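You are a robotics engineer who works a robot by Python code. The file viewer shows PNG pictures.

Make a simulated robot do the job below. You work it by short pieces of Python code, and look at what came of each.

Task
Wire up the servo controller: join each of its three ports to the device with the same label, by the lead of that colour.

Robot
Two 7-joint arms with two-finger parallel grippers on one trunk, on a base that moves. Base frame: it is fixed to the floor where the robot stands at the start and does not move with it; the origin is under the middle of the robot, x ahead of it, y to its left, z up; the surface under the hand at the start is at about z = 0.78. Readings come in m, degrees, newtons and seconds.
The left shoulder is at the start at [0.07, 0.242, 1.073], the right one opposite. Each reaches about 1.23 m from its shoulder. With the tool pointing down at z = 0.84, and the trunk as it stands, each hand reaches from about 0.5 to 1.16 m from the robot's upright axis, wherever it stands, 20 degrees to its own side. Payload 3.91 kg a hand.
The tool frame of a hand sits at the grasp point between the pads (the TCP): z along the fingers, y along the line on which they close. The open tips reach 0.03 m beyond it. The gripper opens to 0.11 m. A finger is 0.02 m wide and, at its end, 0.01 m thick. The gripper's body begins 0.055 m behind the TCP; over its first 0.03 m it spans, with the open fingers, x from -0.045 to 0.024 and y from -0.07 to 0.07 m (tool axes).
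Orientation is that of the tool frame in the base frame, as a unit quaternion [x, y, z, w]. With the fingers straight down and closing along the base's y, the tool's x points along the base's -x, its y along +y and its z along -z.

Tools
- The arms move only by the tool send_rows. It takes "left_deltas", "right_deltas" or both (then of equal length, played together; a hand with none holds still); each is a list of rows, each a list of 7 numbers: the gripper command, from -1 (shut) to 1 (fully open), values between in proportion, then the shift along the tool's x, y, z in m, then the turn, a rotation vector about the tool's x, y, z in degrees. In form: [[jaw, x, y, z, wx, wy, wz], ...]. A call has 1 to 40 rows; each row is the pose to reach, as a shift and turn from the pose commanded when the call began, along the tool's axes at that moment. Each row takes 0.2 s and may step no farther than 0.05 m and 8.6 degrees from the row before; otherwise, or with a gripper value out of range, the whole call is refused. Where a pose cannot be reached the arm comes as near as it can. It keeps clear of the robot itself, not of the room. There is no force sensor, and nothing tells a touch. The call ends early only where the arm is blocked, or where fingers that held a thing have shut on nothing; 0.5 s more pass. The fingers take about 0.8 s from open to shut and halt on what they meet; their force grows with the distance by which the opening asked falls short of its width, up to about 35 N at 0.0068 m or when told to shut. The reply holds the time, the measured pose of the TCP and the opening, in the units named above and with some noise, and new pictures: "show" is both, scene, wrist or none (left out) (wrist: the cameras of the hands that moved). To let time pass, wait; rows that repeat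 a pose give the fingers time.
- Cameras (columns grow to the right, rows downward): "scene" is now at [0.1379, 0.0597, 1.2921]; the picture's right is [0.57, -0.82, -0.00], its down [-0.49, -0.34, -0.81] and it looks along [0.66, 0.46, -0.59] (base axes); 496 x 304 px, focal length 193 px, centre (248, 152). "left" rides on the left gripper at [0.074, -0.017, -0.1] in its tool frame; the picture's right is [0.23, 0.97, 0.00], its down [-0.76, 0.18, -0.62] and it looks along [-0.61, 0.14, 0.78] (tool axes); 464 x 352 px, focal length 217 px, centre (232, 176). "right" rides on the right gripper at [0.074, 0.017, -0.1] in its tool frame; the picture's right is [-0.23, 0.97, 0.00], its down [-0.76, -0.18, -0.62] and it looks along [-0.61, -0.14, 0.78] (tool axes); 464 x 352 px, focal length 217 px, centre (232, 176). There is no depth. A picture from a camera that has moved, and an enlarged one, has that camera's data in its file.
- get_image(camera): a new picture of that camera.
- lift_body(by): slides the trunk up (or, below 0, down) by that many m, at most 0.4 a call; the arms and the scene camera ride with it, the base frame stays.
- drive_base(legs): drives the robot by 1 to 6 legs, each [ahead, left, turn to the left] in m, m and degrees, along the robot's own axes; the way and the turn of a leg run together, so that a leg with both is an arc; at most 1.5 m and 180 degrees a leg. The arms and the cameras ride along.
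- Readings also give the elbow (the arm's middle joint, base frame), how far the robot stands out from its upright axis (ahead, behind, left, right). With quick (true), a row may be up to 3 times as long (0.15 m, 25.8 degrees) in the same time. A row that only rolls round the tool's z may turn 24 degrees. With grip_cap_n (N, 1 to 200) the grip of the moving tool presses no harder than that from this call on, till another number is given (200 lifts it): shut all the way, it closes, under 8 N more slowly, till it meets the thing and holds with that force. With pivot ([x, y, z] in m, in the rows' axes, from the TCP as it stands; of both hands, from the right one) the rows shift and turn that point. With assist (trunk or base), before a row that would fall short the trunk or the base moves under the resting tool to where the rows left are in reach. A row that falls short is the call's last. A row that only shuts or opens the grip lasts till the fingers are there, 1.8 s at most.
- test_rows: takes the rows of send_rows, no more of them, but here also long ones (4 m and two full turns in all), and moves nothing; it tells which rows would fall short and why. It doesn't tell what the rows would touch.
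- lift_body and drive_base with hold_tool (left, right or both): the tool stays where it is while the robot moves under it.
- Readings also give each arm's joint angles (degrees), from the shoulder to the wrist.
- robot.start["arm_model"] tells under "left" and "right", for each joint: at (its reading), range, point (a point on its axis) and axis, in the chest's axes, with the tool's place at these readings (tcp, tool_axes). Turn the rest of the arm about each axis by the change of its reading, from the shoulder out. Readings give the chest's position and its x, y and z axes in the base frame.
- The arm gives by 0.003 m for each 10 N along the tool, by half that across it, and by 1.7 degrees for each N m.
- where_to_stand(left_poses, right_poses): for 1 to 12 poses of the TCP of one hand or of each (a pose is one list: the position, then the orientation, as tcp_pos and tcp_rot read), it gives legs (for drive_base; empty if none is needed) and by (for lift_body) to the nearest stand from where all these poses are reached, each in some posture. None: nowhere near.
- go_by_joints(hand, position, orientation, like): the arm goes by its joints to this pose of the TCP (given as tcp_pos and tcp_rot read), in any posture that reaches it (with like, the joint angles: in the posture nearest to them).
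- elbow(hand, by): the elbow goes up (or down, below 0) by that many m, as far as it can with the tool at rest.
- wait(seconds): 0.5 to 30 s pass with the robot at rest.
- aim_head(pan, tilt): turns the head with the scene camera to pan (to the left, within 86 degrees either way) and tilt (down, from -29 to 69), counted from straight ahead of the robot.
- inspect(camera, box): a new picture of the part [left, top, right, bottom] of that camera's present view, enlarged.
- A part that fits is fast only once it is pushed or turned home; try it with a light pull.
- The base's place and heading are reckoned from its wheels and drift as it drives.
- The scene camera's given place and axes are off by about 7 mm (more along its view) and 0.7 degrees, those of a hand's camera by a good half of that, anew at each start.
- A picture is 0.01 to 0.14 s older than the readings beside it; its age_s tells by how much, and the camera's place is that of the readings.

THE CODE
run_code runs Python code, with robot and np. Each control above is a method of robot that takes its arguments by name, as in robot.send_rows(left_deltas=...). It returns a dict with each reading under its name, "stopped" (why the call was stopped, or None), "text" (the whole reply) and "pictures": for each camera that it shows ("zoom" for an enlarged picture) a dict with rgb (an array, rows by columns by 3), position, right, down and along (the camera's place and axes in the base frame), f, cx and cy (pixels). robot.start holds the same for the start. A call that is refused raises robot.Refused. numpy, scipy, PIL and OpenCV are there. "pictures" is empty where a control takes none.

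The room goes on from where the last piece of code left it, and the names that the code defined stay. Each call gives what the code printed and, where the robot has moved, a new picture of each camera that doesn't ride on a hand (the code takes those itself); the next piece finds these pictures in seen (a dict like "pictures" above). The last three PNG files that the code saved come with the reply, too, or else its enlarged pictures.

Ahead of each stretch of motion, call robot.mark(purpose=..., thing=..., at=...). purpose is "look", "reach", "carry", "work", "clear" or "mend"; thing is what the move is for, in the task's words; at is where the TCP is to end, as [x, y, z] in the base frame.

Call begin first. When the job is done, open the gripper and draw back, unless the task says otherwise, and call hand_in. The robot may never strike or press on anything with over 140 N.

Request:
begin()

```text
The code runs in /workdir/runs/start0.
time: 0.0
left_tcp_pos: [0.5766, 0.6301, 1.1427]
left_tcp_rot: [0.0, 1.0, 0.0, 0.0]
left_width: 0.11
left_joint angles: [5.1, 107.8, 10.5, 106.9, 111.5, -98.9, 19.5]
left_elbow: [0.0909, 0.7529, 1.2456]
right_tcp_pos: [0.7005, 0.1185, 1.1694]
right_tcp_rot: [0.0, 1.0, -0.002, 0.0]
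right_width: 0.1103
right_joint angles: [98.1, 13.5, -67.8, 92.7, -80.7, 113.2, -97.4]
right_elbow: [0.5966, -0.3365, 1.1593]
trunk travel left (down, up): [-0.518, 0.422]
robot x, y, heading: [0.0028, -0.0006, 0.2]
stands out: [0.751, 0.27, 0.85, 0.415]
chest position: [0.0087, 0.0034, 1.0714]
chest axes: [[1.0, 0.0, -0.0081], [0.0, 1.0, -0.0046], [0.0081, 0.0046, 1.0]]
head pan, tilt: [34.8, 35.8]
at 0 s; pictures: scene
```

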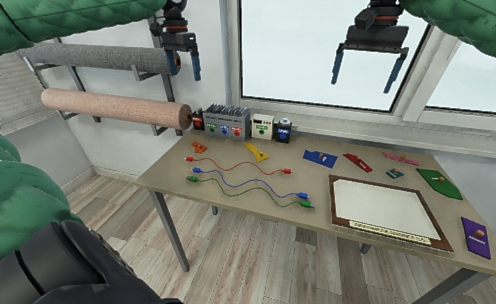

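```python
print(robot.start.keys())
print(robot.start['arm_model'])
from PIL import Image
def save(p,name,s=1):
    im=Image.fromarray(p['rgb'])
    if s!=1: im=im.resize((int(im.width*s),int(im.height*s)),Image.LANCZOS)
    im.save(name)
z1=robot.inspect(camera='scene',box=[180,95,305,155])['pictures']['zoom']
z2=robot.inspect(camera='scene',box=[175,140,325,225])['pictures']['zoom']
print({k:v for k,v in z1.items() if k!='rgb'}, z1['rgb'].shape)
save(z1,'z1.png');save(z2,'z2.png')
l=robot.get_image(camera='left')['pictures'];print(l.keys());save(l['left'],'l.png',2)
```

```text
dict_keys(['stopped', 'text', 'time', 'left_tcp_pos', 'left_tcp_rot', 'left_width', 'left_joint angles', 'left_elbow', 'right_tcp_pos', 'right_tcp_rot', 'right_width', 'right_joint angles', 'right_elbow', 'trunk travel left (down, up)', 'robot x, y, heading', 'stands out', 'chest position', 'chest axes', 'head pan, tilt', 'pictures', 'arm_model'])
{'left': {'at': [5.13, 107.84, 10.48, 106.9, 111.48, -98.92, 19.45], 'range': [[-66.0, 170.0], [-23.0, 147.0], [-147.0, 147.0], [2.0, 144.0], [-164.0, 164.0], [-115.0, 115.0], [-172.0, 172.0]], 'point': [[0.0613, 0.1509, 0.0019], [0.0613, 0.2376, 0.0023], [0.0565, 0.3918, 0.0525], [0.0809, 0.7495, 0.1795], [0.2386, 0.7298, 0.22], [0.5539, 0.6175, 0.2765], [0.5548, 0.618, 0.2215]], 'axis': [[0.0, -1.0, -0.0046], [0.9952, -0.0004, 0.0975], [0.0299, -0.9505, -0.3093], [0.2722, 0.3054, -0.9125], [-0.9289, 0.3307, -0.1665], [-0.3332, -0.9428, -0.0136], [-0.0155, -0.009, 0.9998]], 'slides': [False, False, False, False, False, False, False], 'tcp': [0.5568, 0.6192, 0.0865], 'tool_axes': [[-0.9999, 0.0004, -0.0155], [0.0002, 1.0, 0.009], [0.0155, 0.009, -0.9998]]}, 'right': {'at': [98.08, 13.47, -67.82, 92.71, -80.66, 113.16, -97.35], 'range': [[-66.0, 170.0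], [-23.0, 147.0], [-147.0, 147.0], [2.0, 144.0], [-164.0, 164.0], [-115.0, 115.0], [-172.0, 172.0]], 'point': [[0.0613, -0.1608, 0.0005], [0.0614, -0.2474, 0.0001], [0.2174, -0.2853, 0.0234], [0.5873, -0.3404, 0.0928], [0.641, -0.2023, 0.1631], [0.6789, 0.1061, 0.2997], [0.6798, 0.1066, 0.2447]], 'axis': [[0.0, -1.0, -0.0046], [0.1485, 0.0046, -0.9889], [0.9617, -0.2335, 0.1434], [-0.2245, -0.3714, 0.9009], [0.1116, 0.9087, 0.4023], [-0.9917, 0.1281, -0.0142], [0.0154, 0.008, -0.9999]], 'slides': [False, False, False, False, False, False, False], 'tcp': [0.6818, 0.1077, 0.1097], 'tool_axes': [[-0.9999, 0.0001, -0.0154], [0.0, 1.0, 0.008], [0.0154, 0.008, -0.9999]]}}
{'position': array([0.1379, 0.0597, 1.2921]), 'right': array([ 5.702e-01, -8.215e-01, -8.000e-04]), 'down': array([-0.4873, -0.3375, -0.8054]), 'along': array([ 0.6613,  0.4597, -0.5928]), 'f': 767.4, 'cx': 269.8, 'cy': 259.1, 'age_s': 0.017} (304, 496, 3)
dict_keys(['left'])
at 0 s; pictures: z1.png, z2.png, l.png
```

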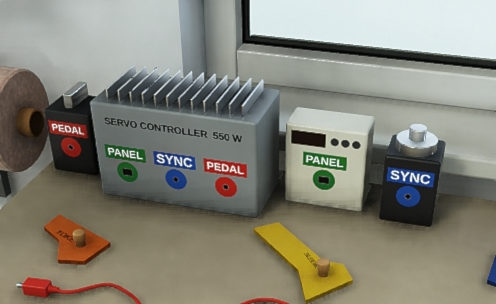

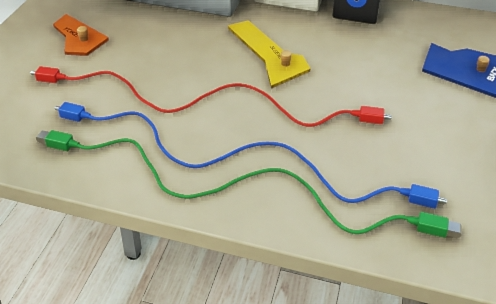

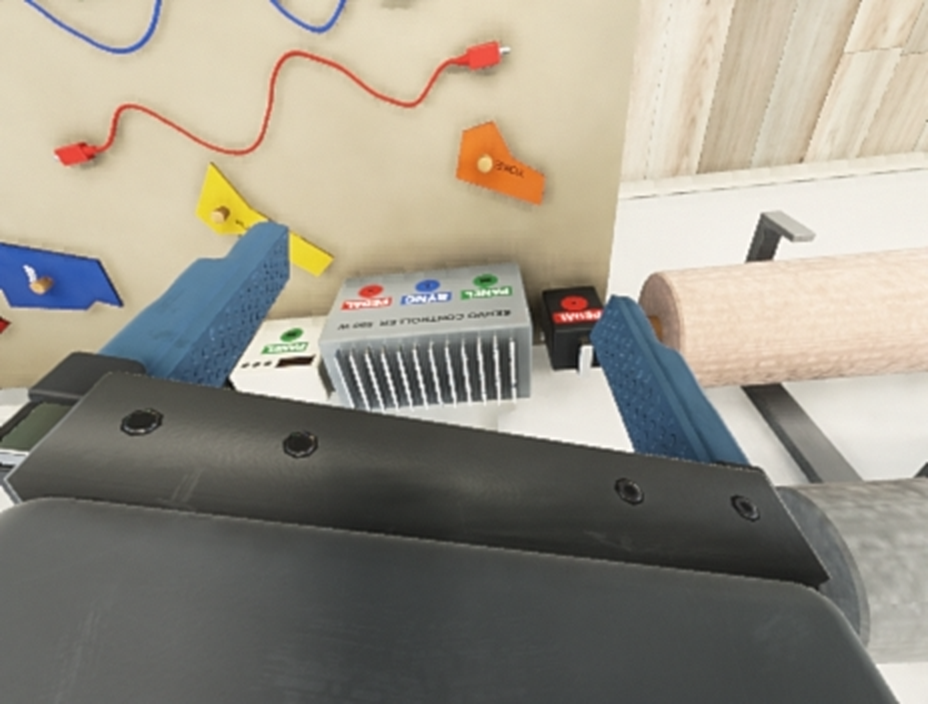

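```python
def info(p): return {k:(np.round(v,4).tolist() if hasattr(v,'shape') else v) for k,v in p.items() if k!='rgb'}
def zoom(cam,box): return robot.inspect(camera=cam,box=[int(b) for b in box])['pictures']['zoom']
def img(cam): return robot.get_image(camera=cam)['pictures'][cam]
S0=img('scene'); L0=img('left'); R0=img('right')
print(info(S0));print(info(L0));print(info(R0))
save(S0,'s.png',2.5);save(R0,'r.png',2)
za=zoom('scene',[186,100,254,142]);save(za,'z1.png',2)
```

```text
{'position': [0.1379, 0.0597, 1.2921], 'right': [0.5702, -0.8215, -0.0008], 'down': [-0.4873, -0.3375, -0.8054], 'along': [0.6613, 0.4597, -0.5928], 'f': 193.4, 'cx': 248.0, 'cy': 152.0, 'age_s': 0.017}
{'position': [0.5021, 0.6122, 1.2443], 'right': [-0.227, 0.9739, -0.0008], 'down': [0.7624, 0.1782, 0.6222], 'along': [0.606, 0.1406, -0.7829], 'f': 216.8, 'cx': 232.0, 'cy': 176.0, 'age_s': 0.03}
{'position': [0.6278, 0.1368, 1.2693], 'right': [0.2271, 0.9738, -0.0029], 'down': [0.7618, -0.1758, 0.6236], 'along': [0.6067, -0.1438, -0.7817], 'f': 216.8, 'cx': 232.0, 'cy': 176.0, 'age_s': 0.016}
at 0 s; pictures: s.png, r.png, z1.png
```

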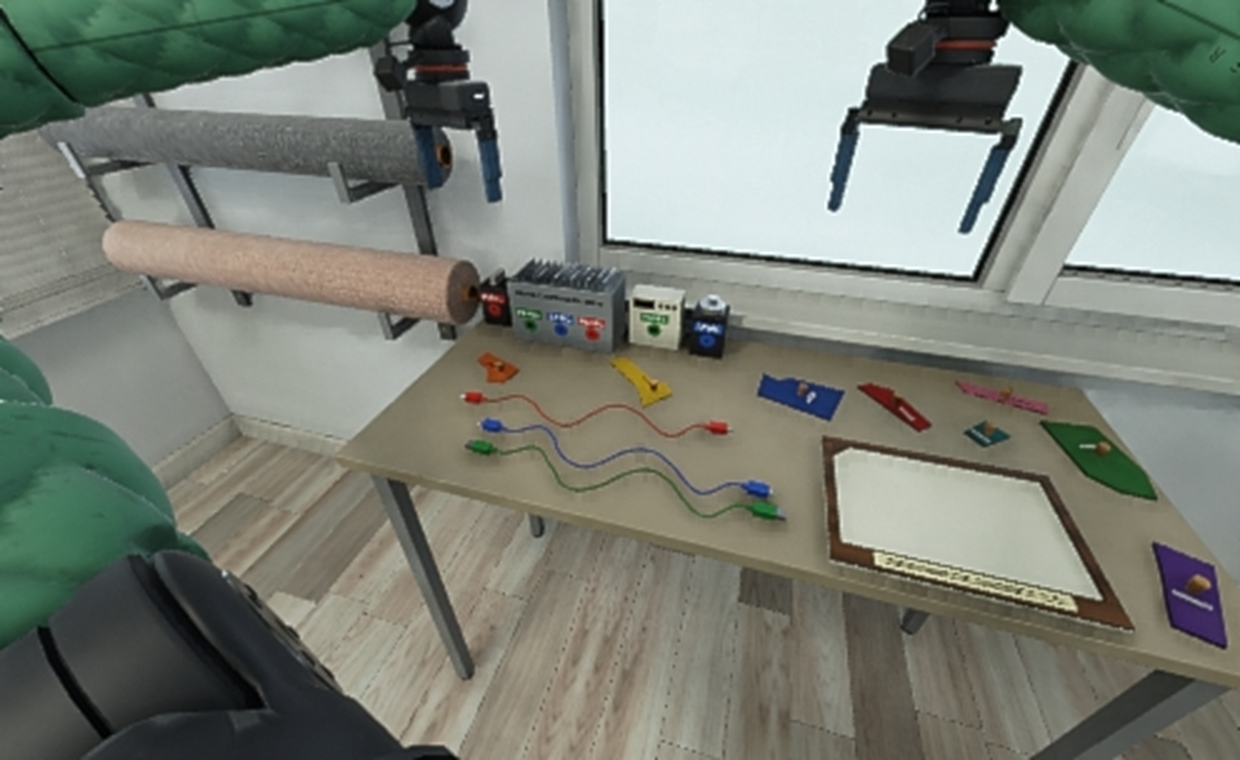

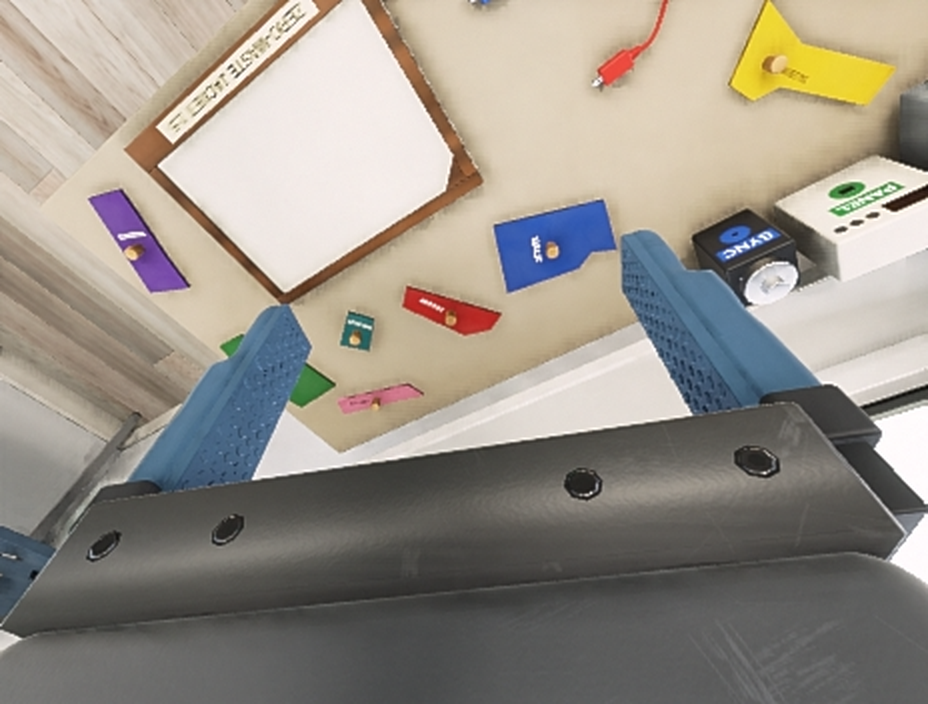

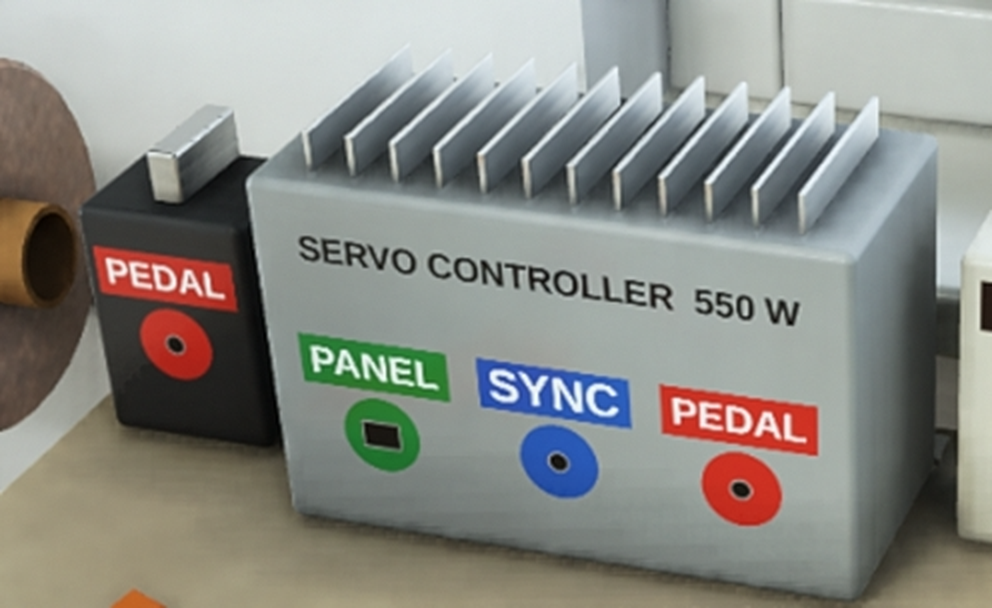

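```python
def sheet(ps,name,cols=2,s=1):
    ims=[Image.fromarray(p['rgb']) if isinstance(p,dict) else p for p in ps]
    ims=[im.resize((int(im.width*s),int(im.height*s)),Image.LANCZOS) for im in ims]
    w=max(i.width for i in ims);h=max(i.height for i in ims)
    rows=(len(ims)+cols-1)//cols
    o=Image.new('RGB',(w*cols,h*rows))
    for k,i in enumerate(ims): o.paste(i,((k%cols)*w,(k//cols)*h))
    o.save(name)
def zc(cam,u,v,w):
    W,H=(496,304) if cam=='scene' else (464,352)
    h=w*H/W
    l=int(round(min(max(u-w/2,0),W-w)));t=int(round(min(max(v-h/2,0),H-h)))
    return zoom(cam,[l,t,l+w,min(H,t+round(h))])
A=[zc('scene',212,129,30),zc('scene',262,131,30),zc('scene',283,134,40),zc('scene',196,123,30)]
for a in A: print(info(a),a['rgb'].shape)
sheet(A,'z1.png')
B=[zc('scene',192,170,50),zc('scene',303,200,40),zc('scene',288,171,30),zc('left',242,28,50)]
sheet(B,'z2.png')
C=[zc('left',215,148,110),zc('left',287,156,60),zc('left',145,172,60),zc('right',395,110,110)]
sheet(C,'z3.png')
```

```text
{'position': [0.1379, 0.0597, 1.2921], 'right': [0.5702, -0.8215, -0.0008], 'down': [-0.4873, -0.3375, -0.8054], 'along': [0.6613, 0.4597, -0.5928], 'f': 3094.3, 'cx': 824.0, 'cy': 520.0, 'age_s': 0.017} (304, 496, 3)
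{'position': [0.1379, 0.0597, 1.2921], 'right': [0.5702, -0.8215, -0.0008], 'down': [-0.4873, -0.3375, -0.8054], 'along': [0.6613, 0.4597, -0.5928], 'f': 3094.3, 'cx': 24.0, 'cy': 488.0, 'age_s': 0.017} (304, 496, 3)
{'position': [0.1379, 0.0597, 1.2921], 'right': [0.5702, -0.8215, -0.0008], 'down': [-0.4873, -0.3375, -0.8054], 'along': [0.6613, 0.4597, -0.5928], 'f': 2351.7, 'cx': -177.6, 'cy': 364.8, 'age_s': 0.017} (304, 496, 3)
{'position': [0.1379, 0.0597, 1.2921], 'right': [0.5702, -0.8215, -0.0008], 'down': [-0.4873, -0.3375, -0.8054], 'along': [0.6613, 0.4597, -0.5928], 'f': 3094.3, 'cx': 1080.0, 'cy': 616.0, 'age_s': 0.017} (304, 496, 3)
at 0 s; pictures: z1.png, z2.png, z3.png
```

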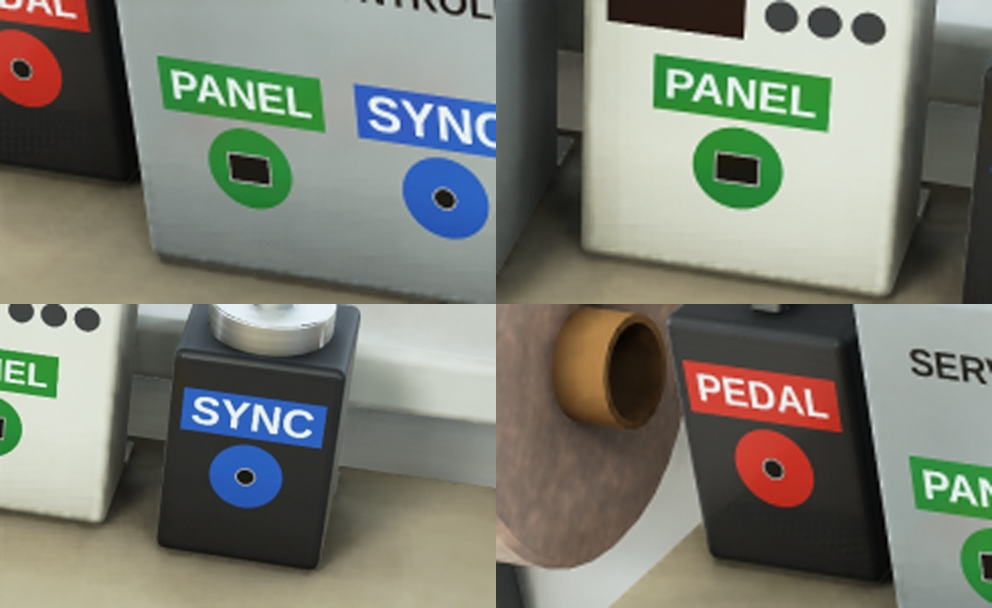

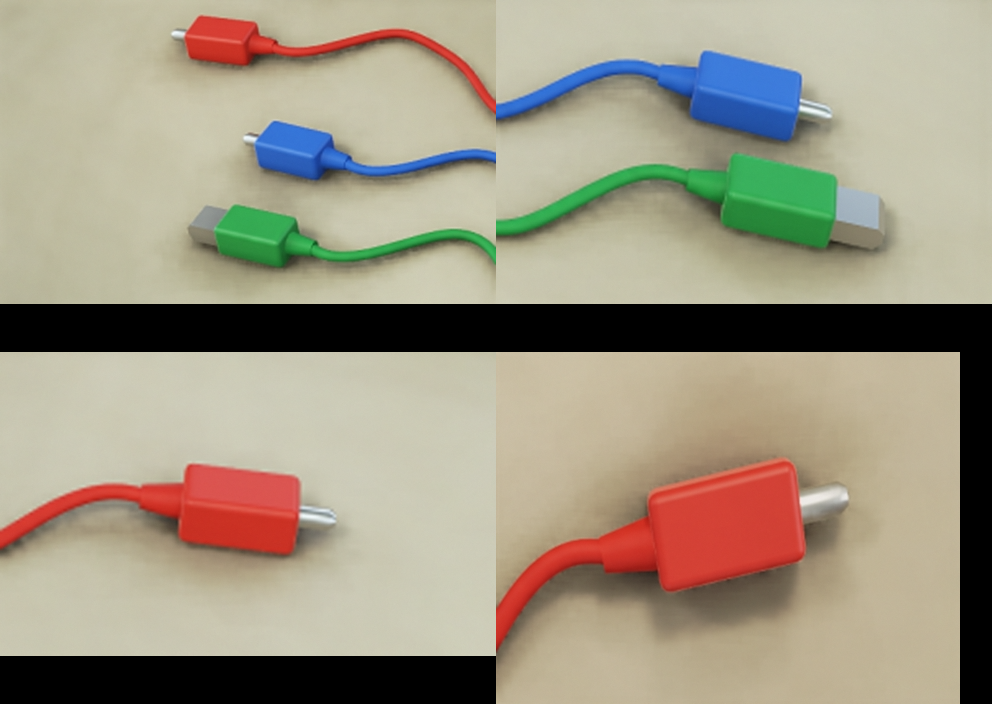

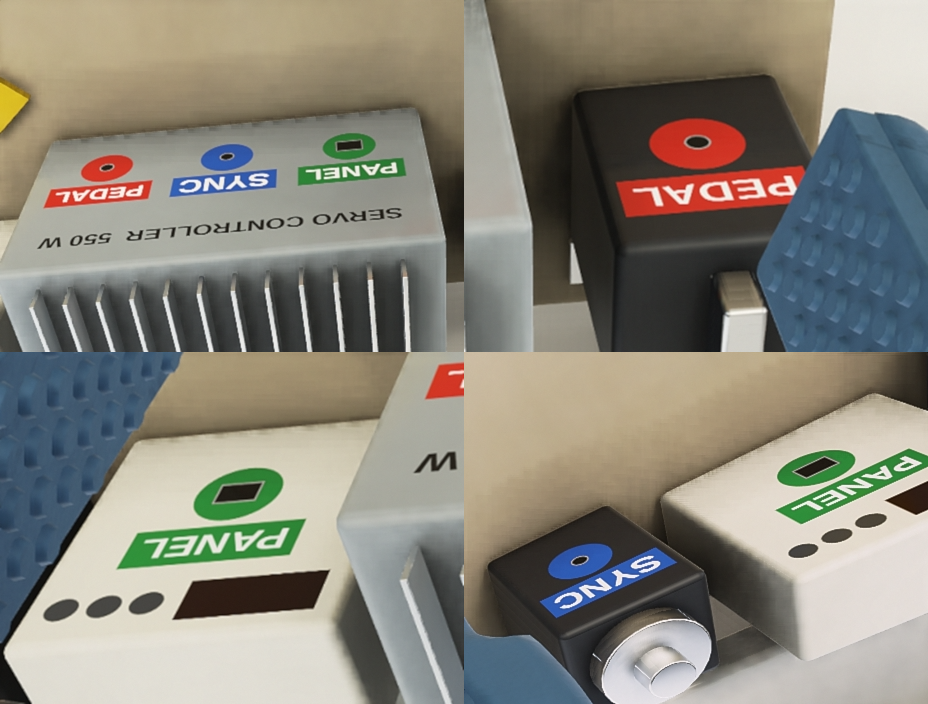

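```python
import cv2
from scipy.spatial.transform import Rotation as Rot, Slerp
from scipy.optimize import least_squares
np.set_printoptions(precision=4,suppress=True,linewidth=150)
def ray(p,u,v):
    d=np.array(p['along'])+np.array(p['right'])*(u-p['cx'])/p['f']+np.array(p['down'])*(v-p['cy'])/p['f']
    return np.array(p['position']),d/np.linalg.norm(d)
def onz(p,u,v,z):
    o,d=ray(p,u,v);return o+d*(z-o[2])/d[2]
def proj(p,X):
    d=np.array(X)-np.array(p['position']);z=d@np.array(p['along'])
    return np.stack([p['cx']+p['f']*(d@np.array(p['right']))/z,p['cy']+p['f']*(d@np.array(p['down']))/z],-1)
def tri(obs):
    A=np.zeros((3,3));b=np.zeros(3);rs=[ray(*o) for o in obs]
    for o,d in rs:
        M=np.eye(3)-np.outer(d,d);A+=M;b+=M@o
    X=np.linalg.solve(A,b)
    return X,[round(float(np.linalg.norm(np.cross(X-o,d)))*1000,1) for o,d in rs]
print('cG',tri([(A[0],250,169),(C[0],349,146)]))
print('cB',tri([(A[0],445,199),(C[0],226.5,157)]))
print('cR',tri([(za,741/2,489/2),(C[0],106.5,167.5)]))
print('dR',tri([(A[3],773-496,469-304),(C[1],697-464,142.5)]))
print('dG',tri([(A[1],737-496,169),(C[2],238,492-352),(C[3],815-464,467-352)]))
print('dB',tri([(A[2],245,477-304),(C[3],579-464,561-352)]))
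print('red L tip',tri([(B[0],172,34),(B[3],848-496,495-352)]))
print('ctrl bottom left',tri([(A[0],155,254),(C[0],414,108)]))
print('red R',tri([(B[2],335,519-352),(R0,296,42.5)]))
print('yellow knob',tri([(z2,286,56),(L0,109.5,108),(R0,386.5,32.5)]))
for n,p,a,b in [('redL',B[0],(172,34),(275,47)),('blueL',B[0],(244,138),(349,164)),('greenL',B[0],(195,222),(316,250)),('blueR',B[1],(831-496,114),(661-496,72)),('greenR',B[1],(885-496,226),(690-496,180)),('redR',B[2],(335,519-352),(141,496-352))]:
    t=onz(p,*a,0.788);e=onz(p,*b,0.788);print(n,t,e,np.linalg.norm(t-e),np.degrees(np.arctan2(*(t-e)[1::-1])))
for uv in [(336,457),(480,323),(1083,390),(1240,665),(800,565)]: print(onz(S0,uv[0]/2.5,uv[1]/2.5,0.78))
```

```text
cG (array([0.7338, 0.6922, 0.8046]), [1.6, 1.6])
cB (array([0.7544, 0.6288, 0.8054]), [2.2, 2.2])
cR (array([0.775 , 0.5659, 0.8066]), [2.4, 2.4])
dR (array([0.7407, 0.8032, 0.8027]), [0.9, 0.9])
dG (array([0.8577, 0.4791, 0.8118]), [7.1, 2.7, 7.6])
dB (array([0.8965, 0.3851, 0.7962]), [5.1, 5.1])
red L tip (array([0.5199, 0.6587, 0.7756]), [1.2, 1.2])
ctrl bottom left (array([0.7221, 0.729 , 0.7662]), [1.4, 1.4])
red R (array([0.7161, 0.2424, 0.7677]), [2.7, 2.7])
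yellow knob (array([0.7309, 0.399 , 0.7894]), [5.3, 3.2, 5.0])
redL [0.5098 0.645  0.788 ] [0.5288 0.6019 0.788 ] 0.047054481364699245 113.77705207790596
blueL [0.4812 0.5683 0.788 ] [0.4942 0.5225 0.788 ] 0.047589269935139775 105.79530619011604
greenL [0.4375 0.5469 0.788 ] [0.4532 0.498  0.788 ] 0.051305528010049936 107.76543690627088
blueR [0.6086 0.1348 0.788 ] [0.5961 0.1792 0.788 ] 0.04609746060405355 -74.26878520297353
greenR [0.5804 0.1098 0.788 ] [0.5654 0.1576 0.788 ] 0.05008280230630323 -72.63134005121138
redR [0.6935 0.2326 0.788 ] [0.6743 0.2748 0.788 ] 0.04634712612837566 -65.57184142891676
[0.3147 0.6911 0.78  ]
[0.7077 0.8185 0.78  ]
[ 1.1426 -0.2206  0.78  ]
[ 0.6676 -0.3202  0.78  ]
[0.5283 0.0738 0.78  ]
at 0 s; pictures: none, as the robot has not moved
```

```python
import time
def mosaic(cam,box=None,s=6):
    W,H=(496,304) if cam=='scene' else (464,352)
    if box is None: box=[0,0,W,H]
    l,t,r,b=[int(round(x)) for x in box]; l=max(l,0);t=max(t,0);r=min(r,W);b=min(b,H)
    tw,th=int(W/s),int(H/s)
    out=np.zeros(((b-t)*s,(r-l)*s,3),np.float32);wt=np.zeros(out.shape[:2],np.float32)
    nx=max(1,int(np.ceil((r-l-3)/(tw-3))));ny=max(1,int(np.ceil((b-t-3)/(th-3))))
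    xs=np.round(np.linspace(l,r-tw,nx)) if nx>1 else [min(l,W-tw)]
    ys=np.round(np.linspace(t,b-th,ny)) if ny>1 else [min(t,H-th)]
    f0=F0[cam];poses=[]
    for y in ys:
        for x in xs:
            p=zoom(cam,[x,y,x+tw,y+th]);k=f0*s/p['f']
            cx,cy=(W/2-l)*s,(H/2-t)*s
            M=np.array([[k,0,cx-k*p['cx']+0.5*k-0.5],[0,k,cy-k*p['cy']+0.5*k-0.5]])
            m=np.zeros((H,W),np.float32)+1e-3;m[3:-3,3:-3]=1
            w=cv2.warpAffine(m,M,out.shape[1::-1],flags=cv2.INTER_NEAREST)
            out+=cv2.warpAffine(p['rgb'].astype(np.float32),M,out.shape[1::-1],flags=cv2.INTER_CUBIC,borderMode=cv2.BORDER_REPLICATE)*w[...,None];wt+=w
            poses.append(np.r_[p['position'],p['right'],p['down'],p['along']])
    P=np.mean(poses,0)
    return dict(rgb=np.clip(out/np.maximum(wt,1e-6)[...,None],0,255).astype(np.uint8),position=P[:3],right=P[3:6],down=P[6:9],along=P[9:],f=f0*s,cx=cx,cy=cy,cam=cam,sd=np.std(poses,0))
F0={'scene':3094.3/16,'left':zoom('left',[0,0,29,22])['f']/16,'right':zoom('right',[0,0,29,22])['f']/16};print(F0)
t0=time.time()
MS0=mosaic('scene',[130,95,350,230]);print(time.time()-t0,MS0['sd'])
ML0=mosaic('left',[0,0,330,215]);print(time.time()-t0,ML0['sd'])
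MR0=mosaic('right',[180,0,464,160]);print(time.time()-t0,MR0['sd'])
def topdown(p,z,x0=0.35,x1=1.0,y0=0.0,y1=0.95,res=0.001,grid=True):
    ys=np.arange(y1,y0,-res);xs=np.arange(x1,x0,-res)
    X,Y=np.meshgrid(xs,ys,indexing='ij')
    uv=proj(p,np.stack([X,Y,X*0+z],-1)).astype(np.float32)-0.5
    o=cv2.remap(p['rgb'],uv[...,0],uv[...,1],cv2.INTER_LINEAR)
    if grid:
        for x in np.arange(np.ceil(x0*10)/10,x1,0.1):
            r=int((x1-x)/res);cv2.line(o,(0,r),(o.shape[1],r),(90,90,90),1);cv2.putText(o,'%.1f'%x,(0,r),0,0.5,(255,0,255))
        for y in np.arange(np.ceil(y0*10)/10,y1,0.1):
            c=int((y1-y)/res);cv2.line(o,(c,0),(c,o.shape[0]),(90,90,90),1);cv2.putText(o,'%.1f'%y,(c,12),0,0.5,(255,0,255))
    return Image.fromarray(o)
topdown(MS0,0.775).save('z1.png');save(ML0,'z2.png',0.7);save(MR0,'z3.png',0.7)
r=robot.get_image(camera='left');print(r['text'])
```

```text
{'scene': 193.39375, 'left': 216.76875, 'right': 216.76875}
4.580978631973267 [0. 0. 0. 0. 0. 0. 0. 0. 0. 0. 0. 0.]
16.676762104034424 [0. 0. 0. 0. 0. 0. 0. 0. 0. 0. 0. 0.]
22.47493004798889 [0. 0. 0. 0. 0. 0. 0. 0. 0. 0. 0. 0.]
taken
at 0 s; pictures: z1.png, z2.png, z3.png
```

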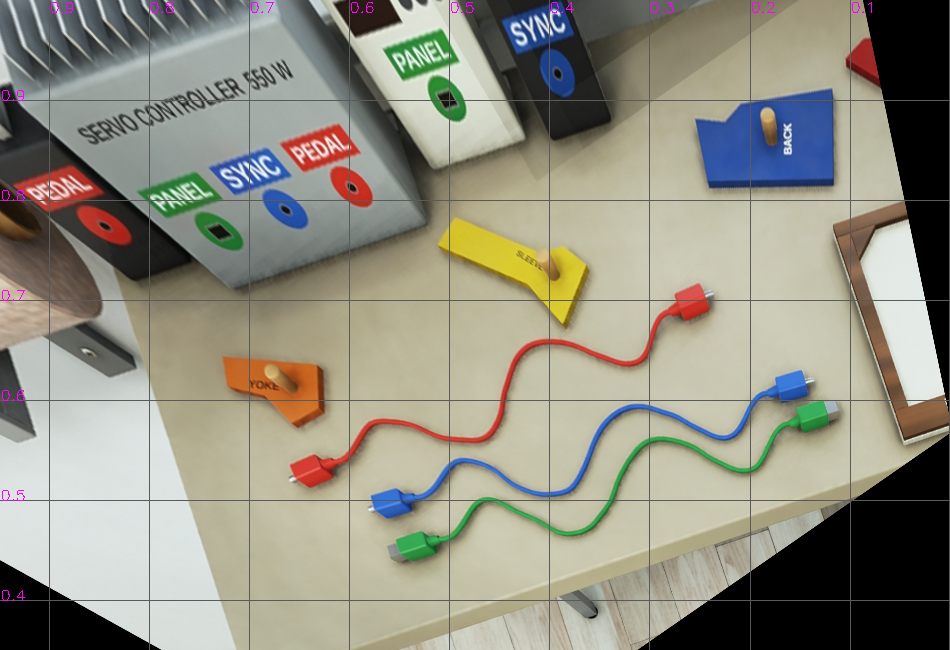

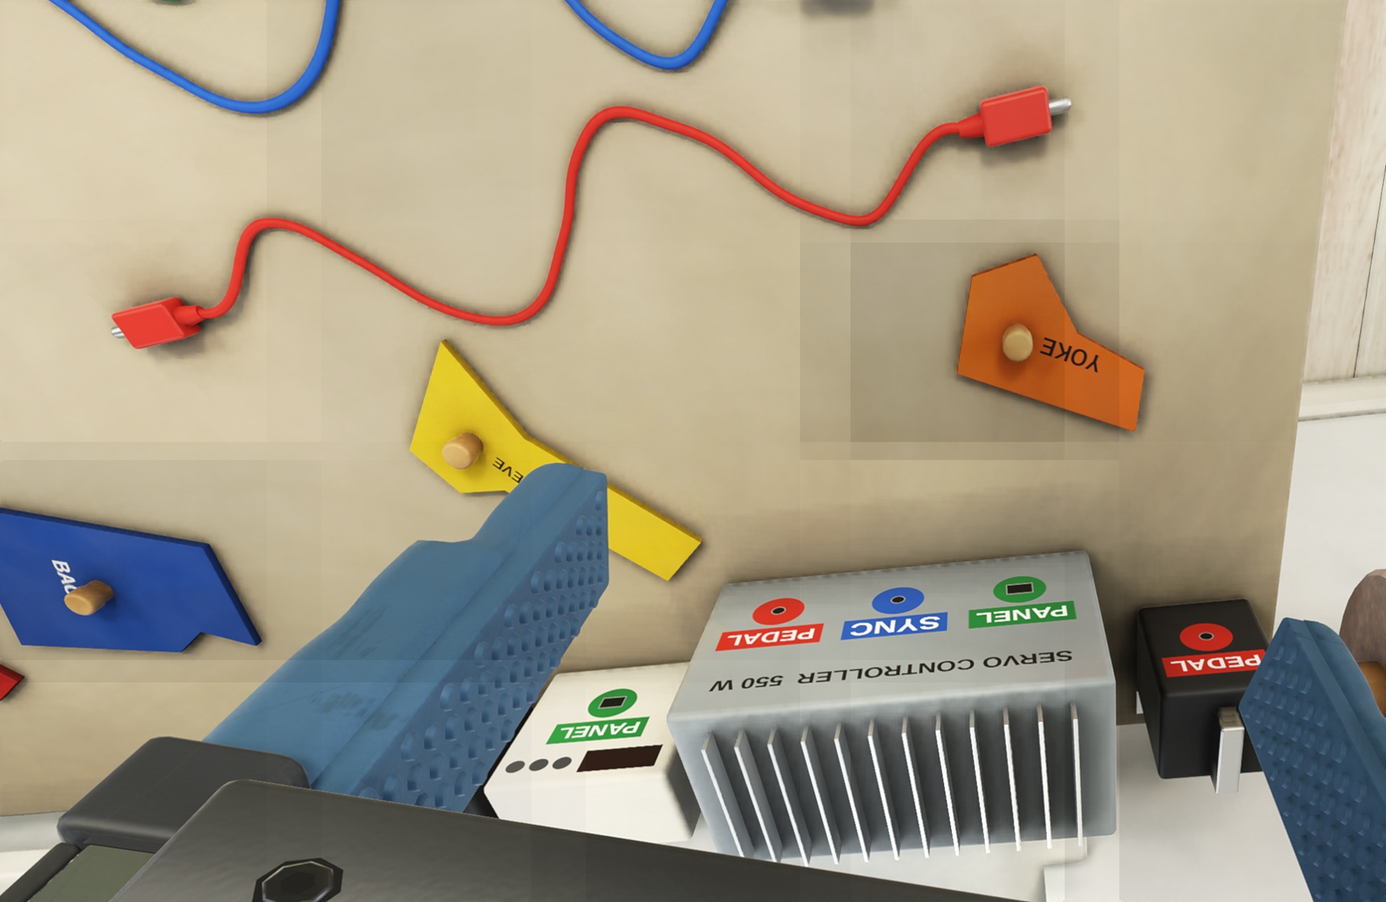

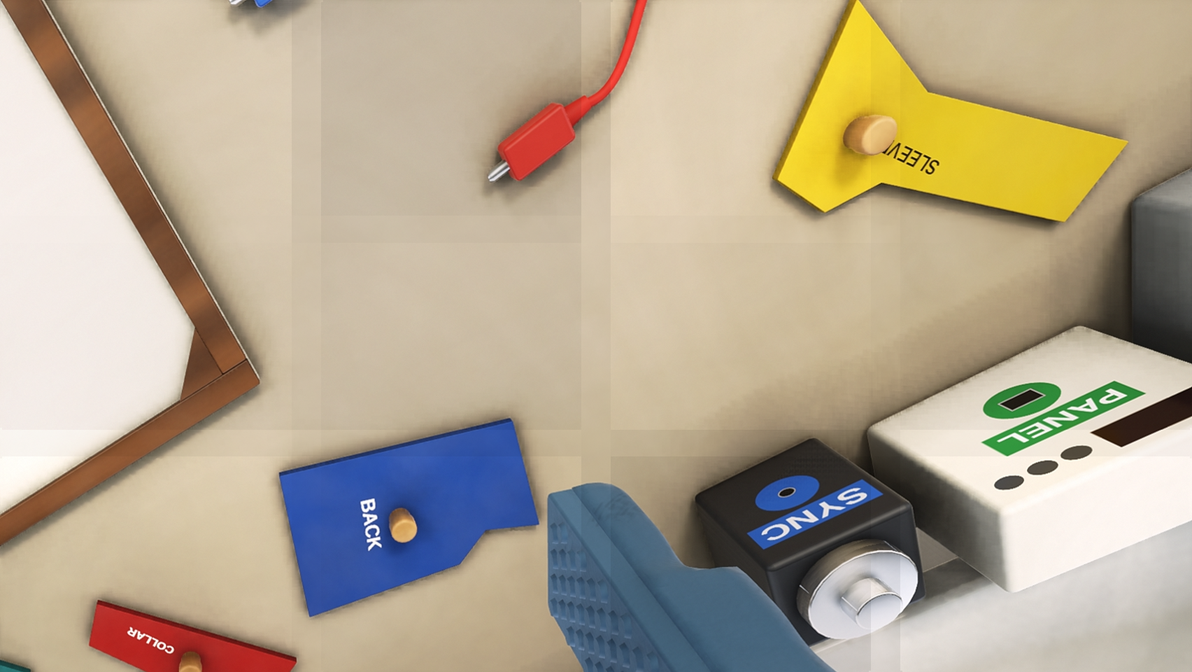

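```python
save(MS0,'z1.png')
print(MS0['rgb'].shape)
save(zoom('scene',[130,0,230,90]),'z2.png',1.5)
save(zoom('scene',[310,0,440,100]),'z3.png',1.5)
```

```text
(810, 1320, 3)
at 0 s; pictures: z1.png, z2.png, z3.png
```

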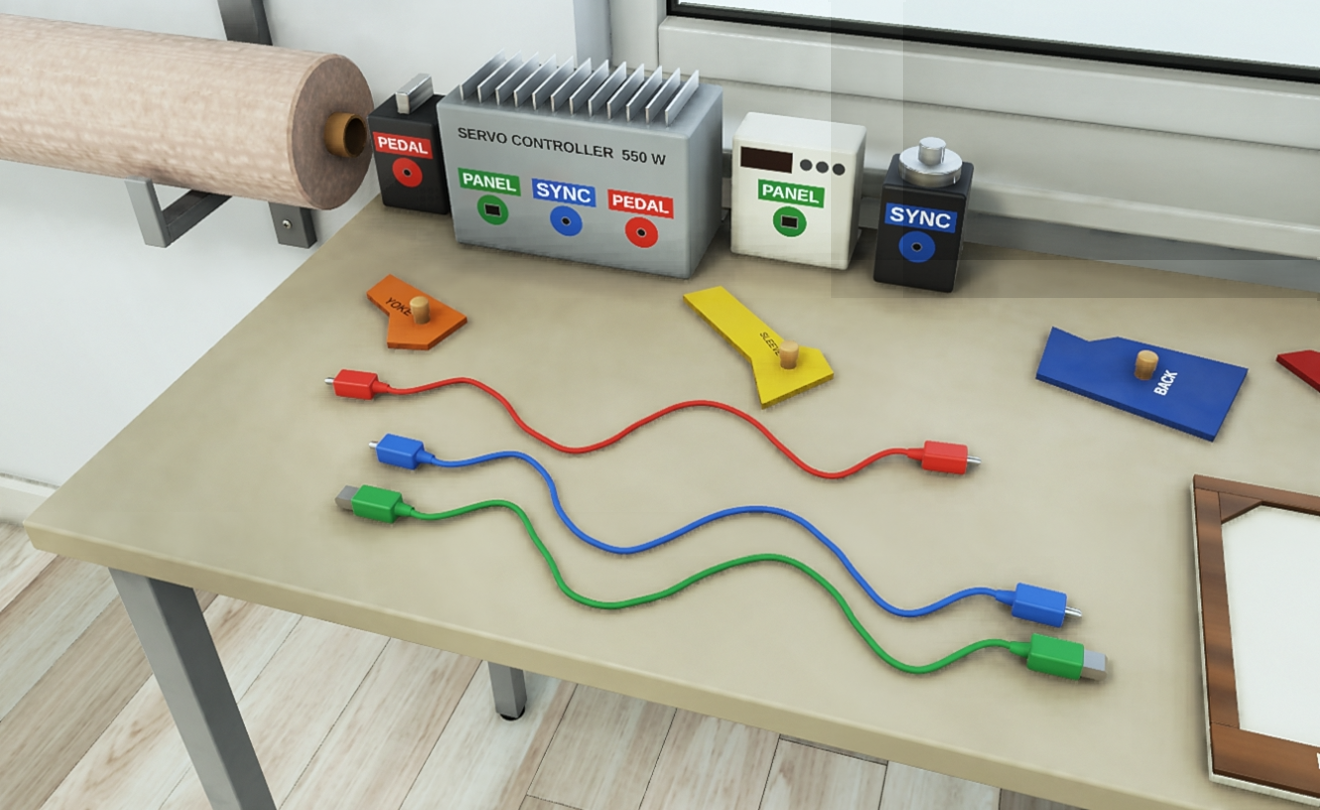

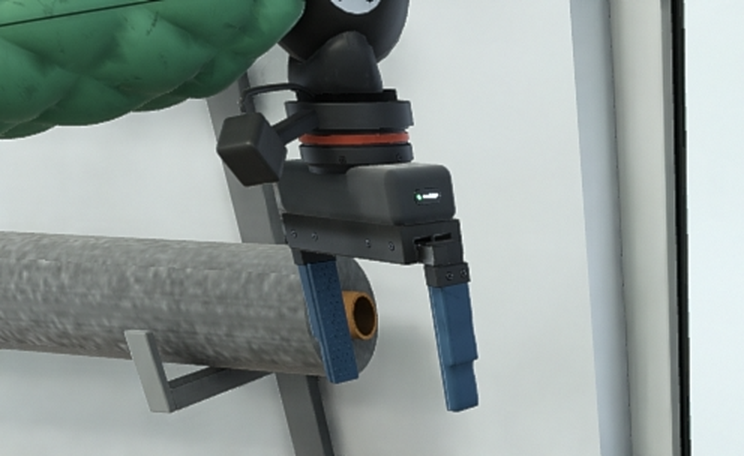

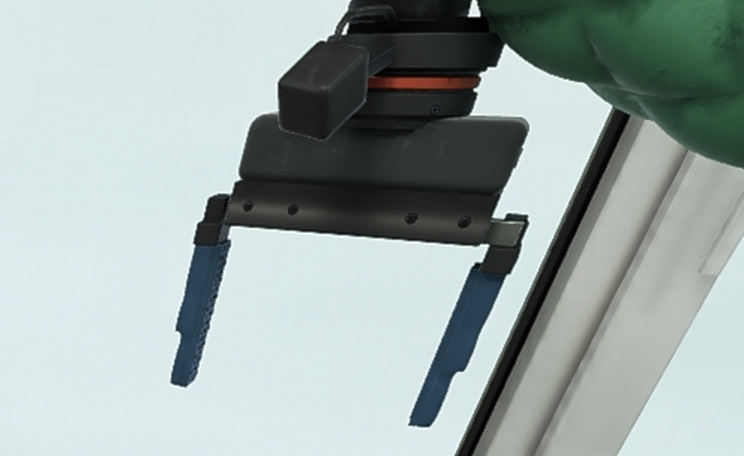

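```python
def corr(p,e):
    # e: shift (m) and turn (rad) in the camera's own axes
    Rm=np.stack([p['right'],p['down'],p['along']],1); U,_,Vt=np.linalg.svd(Rm);Rm=U@Vt
    q=dict(p);q['position']=np.array(p['position'])+Rm@e[:3];R2=Rm@Rot.from_rotvec(e[3:6]).as_matrix()
    q['right'],q['down'],q['along']=R2.T;return q
k=1/0.7
PT={'cG':[(493,210),(1019.5,588.5),None],'cB':[(566,221),(898,599.5),None],'cR':[(641.5,232.5),(778.5,610.5),None],'dR':[(407,172.5),(1206.5,636),None],
'dG':[(789.5,222),(612,702),(1022,400)],'dB':[(916.5,247),None,(787,492.5)],
'y1':[(762,403.5),(441,341),None],'y2':[(833.5,372),(409.5,449.5),(778,180)],'y3':[(820,349),(462,493),(826,212)],'y4':[(721.5,286.5),(668,581),(1065,222)],'y5':[(683.5,295),(701,543),(1128,141.5)],'y6':[(751,359),(525,439),(928,92)],
'b1':[(1036,375),(203,544),(511,422)],'b2':[(1053,326.5),(257,645),(538,524)],'b3':[(1214,437),None,(279,476)],'b4':[(1248,369),(21,645),(310,617)],
'o1':[(366.5,292),(1143,370),None],'o2':[(390,274.5),(1135,432),None],'o3':[(466.5,318),(958,374),None],'o4':[(428,345),(972,277),None],'o5':[(387,343.5),(1035,255),None],
'rl':[(325.5,381),(1070,103),None],'rr':[(980,461),(112,333),(490,179)]}
V=[MS0,ML0,MR0];sc=[1,k,k];names=list(PT)
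X0=np.array([tri([(V[i],uv[0]*sc[i],uv[1]*sc[i]) for i,uv in enumerate(PT[n]) if uv])[0] for n in names])
def res(x):
    e=x[:18].reshape(3,6);X=x[19:].reshape(-1,3);r=[]
    Vs=[corr(V[i],e[i]) for i in range(3)]
    for j,n in enumerate(names):
        for i,uv in enumerate(PT[n]):
            if uv: r+=list((proj(Vs[i],X[j])-np.array(uv)*sc[i])/1.0)
        if n[0] in 'ybo': r.append((X[j,2]-x[18])/0.0003)
    r+=[(X[0,2]-X[1,2])/0.0002,(X[2,2]-X[1,2])/0.0002]
    for i in range(3):
        s=1 if i==0 else 0.55
        r+=list(e[i,:3]/(np.array([.004,.004,.007])*s))+list(e[i,3:]/np.radians(0.5*s))
    return np.array(r)
sol=least_squares(res,np.r_[np.zeros(18),0.78,X0.ravel()],x_scale=0.01)
E0=sol.x[:18].reshape(3,6);print(E0[:,:3]*1000,np.degrees(E0[:,3:]),sol.x[18],np.sqrt(np.mean(sol.fun**2)),np.abs(sol.fun).max())
P0=dict(zip(names,sol.x[19:].reshape(-1,3)))
for n in names: print(n,P0[n])
cs,cl=corr(MS0,E0[0]),corr(ML0,E0[1])
zr=zoom('left',[280,110,400,201]);save(zr,'z1.png',2)
print('ctrl top',tri([(cs,438,103),(cl,1114,682)]),tri([(cs,687,139),(cl,668,718)]),'fin',tri([(cs,459,86),(cl,1075,716)]))
```

```text
[[ 2.2511 -2.1082 -1.0669]
 [ 0.5781  1.4635 -2.2724]
 [-0.5767 -2.118   2.9282]] [[ 0.51   -0.1493 -0.3213]
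 [-0.2331  0.1402  0.1718]
 [ 0.0823 -0.1108 -0.0654]] 0.7816392775150138 0.5311237803723924 2.574474959061945
cG [0.7314 0.692  0.8167]
cB [0.7525 0.6299 0.8167]
cR [0.7738 0.5679 0.8167]
dR [0.7373 0.8013 0.8159]
dG [0.8573 0.479  0.8172]
dB [0.882  0.3761 0.8168]
y1 [0.6817 0.3909 0.7817]
y2 [0.7422 0.3682 0.7818]
y3 [0.761  0.3918 0.7817]
y4 [0.7904 0.5007 0.7817]
y5 [0.7622 0.5177 0.7815]
y6 [0.7225 0.4269 0.7816]
b1 [0.8266 0.2468 0.7813]
b2 [0.8905 0.26   0.7816]
b3 [0.8288 0.1211 0.7817]
b4 [0.9216 0.1226 0.7818]
o1 [0.6181 0.7268 0.7817]
o2 [0.6483 0.7332 0.7816]
o3 [0.6404 0.638  0.7815]
o4 [0.5963 0.6349 0.7816]
o5 [0.5807 0.6611 0.7816]
rl [0.522  0.66   0.7835]
rr [0.7118 0.2402 0.7851]
ctrl top (array([0.6095, 0.5868, 0.9902]), [9.5, 9.5]) (array([0.681 , 0.4661, 0.9553]), [13.3, 13.3]) fin (array([0.6178, 0.5792, 0.9988]), [6.1, 6.1])
at 0 s; pictures: z1.png
```

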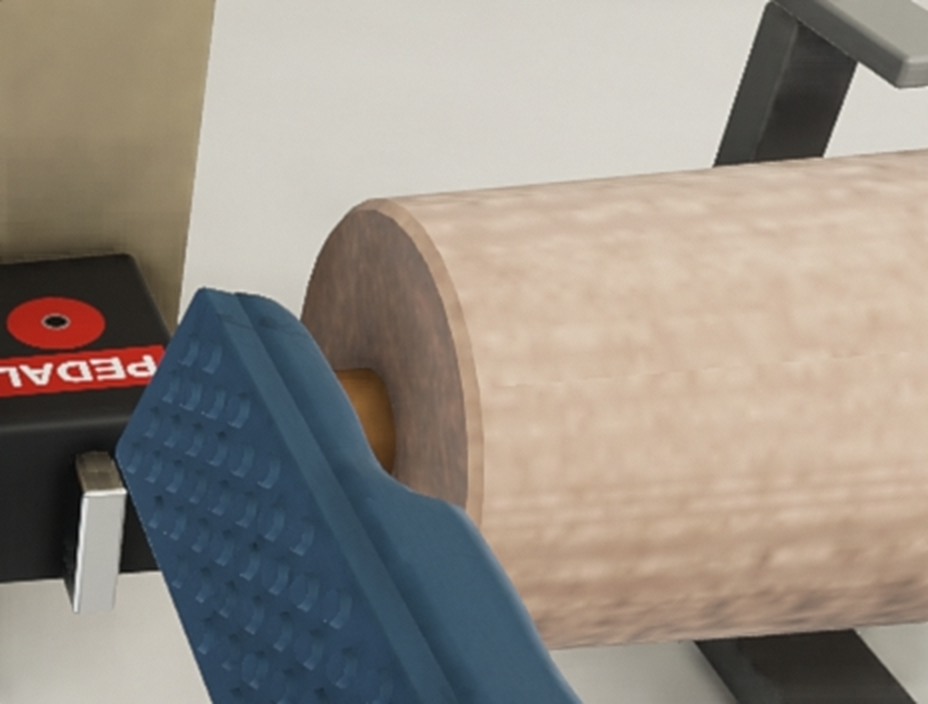

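```python
print('ctrl top',tri([(cs,438,103),(cl,1114*k,682*k)]),tri([(cs,687,139),(cl,668*k,718*k)]),'fin',tri([(cs,459,86),(cl,1075*k,716*k)]))
PSI=np.radians(18.9);N=np.array([np.cos(PSI),np.sin(PSI),0]);T=np.array([-N[1],N[0],0]);Z=np.array([0,0,1.])
czr=corr(zr,E0[1])
ob=[(cs,u,v) for u,v in [(334,54),(289,130),(325,209),(372,110),(360,187),(300,80)]]+[(czr,u/2,v/2) for u,v in [(370,200),(303,320),(440,260),(478,400),(481,520),(330,235)]]
def rr(x):
    r=[]
    for o in ob:
        a,d=ray(*o);X=a+d*((x[:3]-a)@T)/(d@T);r.append(np.linalg.norm(X-x[:3])-x[3])
    return r
s=least_squares(rr,[0.7,0.87,0.85,0.06]);print(s.x,s.fun)
def nt(X): return np.array([X@N,X@T,X[2]])
print('roll',nt(s.x[:3]))
a,d=ray(cs,352,136);print('tube',min([(np.linalg.norm(np.cross(s.x[:3]-T*t-a,d)),t) for t in np.arange(0,.06,.001)]))
for n in names: print(n,nt(P0[n]))
cab={'r':[(390,389),(420,388),(445,382),(467,380),(490,388),(508,404),(525,428),(550,445),(575,451),(605,444),(640,424),(675,407),(705,402),(735,410),(760,428),(785,454),(810,471),(832,477),(858,469),(878,457),(895,451),(908,453)],
'b':[(434,461),(460,463),(490,457),(515,453),(535,461),(552,483),(560,512),(580,536),(605,548),(630,551),(665,539),(705,520),(740,510),(770,509),(800,518),(830,542),(855,574),(880,602),(905,613),(930,610),(960,596),(982,591),(997,594)],
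'g':[(414,514),(445,515),(475,506),(500,502),(520,512),(540,545),(562,585),(585,601),(610,606),(650,595),(700,573),(745,559),(775,557),(805,566),(835,592),(862,630),(890,660),(918,670),(945,661),(970,647),(992,641),(1011,645)]}
for c in cab:
    X=np.array([onz(cs,u,v,0.779) for u,v in cab[c]]);print(c,np.linalg.norm(np.diff(X,axis=0),axis=1).sum(),nt(X[0]),nt(X[-1]))
def tdmap(p,z=0.779,n0=0.5,n1=1.05,t0=-0.15,t1=0.65,res=0.0007):
    ns=np.arange(n1,n0,-res);ts=np.arange(t1,t0,-res)
    A_,B_=np.meshgrid(ns,ts,indexing='ij')
    uv=proj(p,A_[...,None]*N+B_[...,None]*T+z*Z).astype(np.float32)-0.5
    o=cv2.remap(p['rgb'],uv[...,0],uv[...,1],cv2.INTER_LINEAR)
    for x in np.arange(np.ceil(n0*10)/10,n1,0.1):
        r=int((n1-x)/res);cv2.line(o,(0,r),(o.shape[1],r),(90,90,90),1);cv2.putText(o,'%.1f'%x,(0,r),0,0.5,(255,0,255))
    for y in np.arange(np.ceil(t0*10)/10,t1,0.1):
        c=int((t1-y)/res);cv2.line(o,(c,0),(c,o.shape[0]),(90,90,90),1);cv2.putText(o,'%.1f'%y,(c,12),0,0.5,(255,0,255))
    return Image.fromarray(o)
tdmap(cs).save('z1.png')
```

```text
ctrl top (array([0.7215, 0.7299, 0.9059]), [0.7, 0.7]) (array([0.7885, 0.5319, 0.9042]), [0.4, 0.4]) fin (array([0.7326, 0.7139, 0.9209]), [0.2, 0.2])
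[0.7537 0.9177 0.815  0.0725] [ 0.0002 -0.0028 -0.0014 -0.0022  0.0017  0.0009  0.0004  0.0009  0.0003  0.0004  0.0014  0.0001]
roll [1.0103 0.6241 0.815 ]
tube (np.float64(0.00016642336435773101), np.float64(0.02))
cG [0.9161 0.4178 0.8167]
cB [0.916  0.3522 0.8167]
cR [0.916  0.2866 0.8167]
dR [0.9572 0.5193 0.8159]
dG [0.9662 0.1755 0.8172]
dB [0.9563 0.0701 0.8168]
y1 [0.7716 0.149  0.7817]
y2 [0.8214 0.1079 0.7818]
y3 [0.8469 0.1242 0.7817]
y4 [0.91   0.2176 0.7817]
y5 [0.8888 0.2429 0.7815]
y6 [0.8218 0.1698 0.7816]
b1 [ 0.862  -0.0342  0.7813]
b2 [ 0.9267 -0.0425  0.7816]
b3 [ 0.8234 -0.1539  0.7817]
b4 [ 0.9117 -0.1825  0.7818]
o1 [0.8201 0.4874 0.7817]
o2 [0.8508 0.4836 0.7816]
o3 [0.8125 0.3961 0.7815]
o4 [0.7698 0.4075 0.7816]
o5 [0.7635 0.4374 0.7816]
rl [0.7076 0.4553 0.7835]
rr [ 0.7512 -0.0033  0.7851]
r 0.4566064245111275 [0.7168 0.4104 0.779 ] [0.7521 0.0434 0.779 ]
b 0.4555367298564182 [0.6556 0.3444 0.779 ] [ 0.6426 -0.0244  0.779 ]
g 0.45623646803890794 [0.6069 0.3334 0.779 ] [ 0.6068 -0.035   0.779 ]
at 0 s; pictures: z1.png
```

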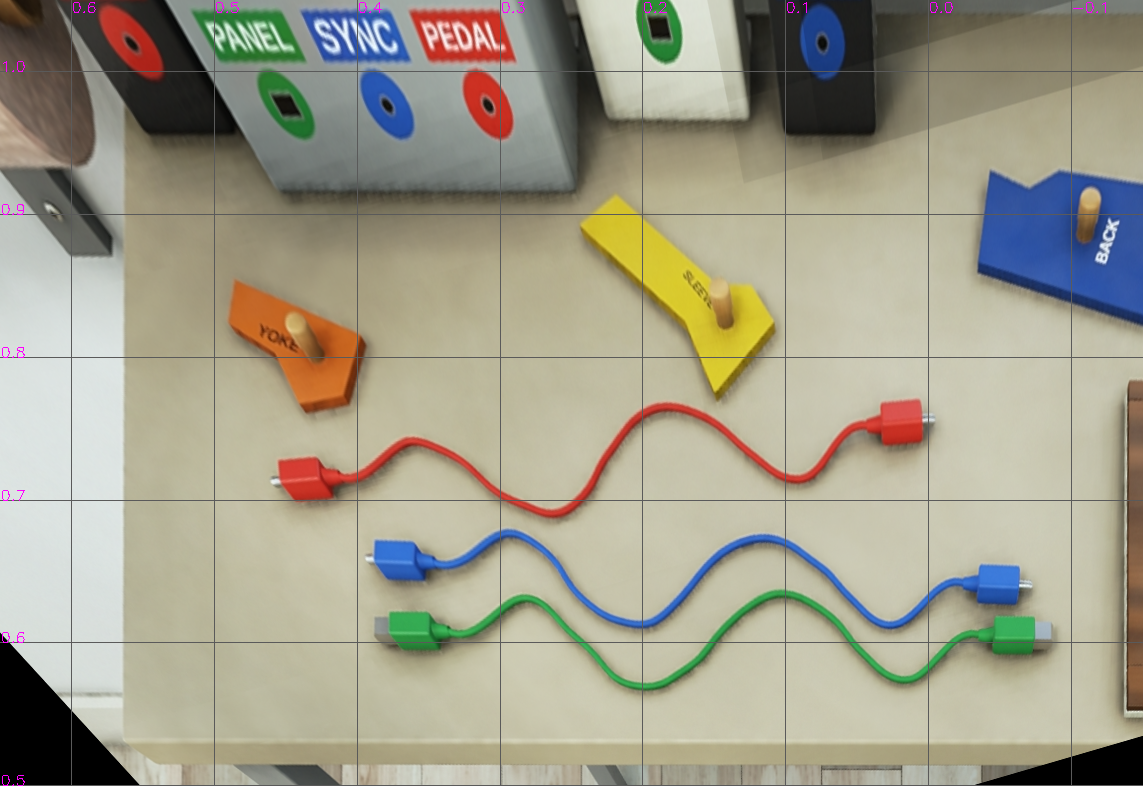

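```python
def W(n,t,z): return n*N+t*T+z*Z
def toolR(yaw,tilt):
    # plug points along yaw (deg, base); fingers lean that way by tilt
    return Rot.from_euler('z',yaw,degrees=True)*Rot.from_euler('y',-tilt,degrees=True)*Rot.from_quat([0,1,0,0])
print(toolR(0,30).as_matrix())
st=robot.start
CMD={h:(np.array(st[h+'_tcp_pos']),Rot.from_quat([0,1,0,0])) for h in ('left','right')}
JAW={'left':1.0,'right':1.0}
def jaw(w): return float(np.clip(2*w/0.11-1,-1,1))
def torow(h,p,R,j):
    p0,R0_=CMD[h]
    return [float(j)]+R0_.inv().apply(p-p0).tolist()+(R0_.inv()*R).as_rotvec(degrees=True).tolist()
Y=np.degrees(PSI)
def seq(tilt,pl,pr,ql,qr):
    L=[(W(*pl,0.90),toolR(Y+90,tilt)),(W(*pl,0.808),toolR(Y+90,tilt)),(W(*pl,0.90),toolR(Y+90,tilt)),(W(ql[0]-0.08,ql[1],0.88),toolR(Y,tilt)),(W(ql[0]-0.03,ql[1],0.84),toolR(Y,tilt))]
    R=[(W(*pr,0.90),toolR(Y-90,tilt)),(W(*pr,0.808),toolR(Y-90,tilt)),(W(*pr,0.90),toolR(Y-90,tilt)),(W(qr[0]-0.08,qr[1],0.88),toolR(Y,tilt)),(W(qr[0]-0.03,qr[1],0.84),toolR(Y,tilt))]
    r=robot.test_rows(left_deltas=[torow('left',*a,1) for a in L],right_deltas=[torow('right',*a,1) for a in R]);return r['text']
for tilt in (25,35):
    print(tilt,'red',seq(tilt,(0.712,0.418),(0.752,0.036),(0.957,0.519),(0.916,0.287)))
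    print(tilt,'blue',seq(tilt,(0.655,0.352),(0.641,-0.033),(0.916,0.352),(0.956,0.07)))
    print(tilt,'green',seq(tilt,(0.606,0.342),(0.605,-0.043),(0.916,0.418),(0.966,0.1755)))
for h,M,e in (('left',ML0,E0[1]),('right',MR0,E0[2])):
    p=np.array(st[h+'_tcp_pos']);R=Rot.from_quat(st[h+'_tcp_rot'])
    print(st[h+'_tcp_rot'],[(proj(corr(M,e),p+R.apply([x,y,0.03]))*0.7).round(0).tolist() for y in(-.055,.055) for x in (.01,-.01)])
```

```text
[[-0.866  0.     0.5  ]
 [ 0.     1.     0.   ]
 [-0.5    0.    -0.866]]
25 red right hand would fall short: row 4, 5 (row 4: the arm would meet the robot's body; short by 0.033 m and 11.0 degrees; no clear posture reaches the last pose from here; it does with the base 0.071 m ahead and 0.071 to the left; it does with the tool turned by [13.0, 4.0, 6.0] degrees about the base axes; with assist the robot looks for a place from which the rows are in reach)
25 blue every row is in reach
25 green every row is in reach
35 red right hand would fall short: row 4, 5 (row 4: the arm would meet the robot's body; short by 0.015 m and 5.0 degrees; no clear posture reaches the last pose from here; it does with the base 0.071 m ahead and 0.071 to the left; it does with the tool turned by [12.0, 4.0, 9.0] degrees about the base axes; with assist the robot looks for a place from which the rows are in reach)
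35 blue every row is in reach
35 green every row is in reach
[0.0, 1.0, 0.0, 0.0] [[635.0, 469.0], [635.0, 583.0], [1301.0, 610.0], [1252.0, 702.0]]
[0.0, 1.0, -0.002, 0.0] [[-128.0, 628.0], [-76.0, 724.0], [572.0, 480.0], [571.0, 599.0]]
at 0 s; pictures: scene
```

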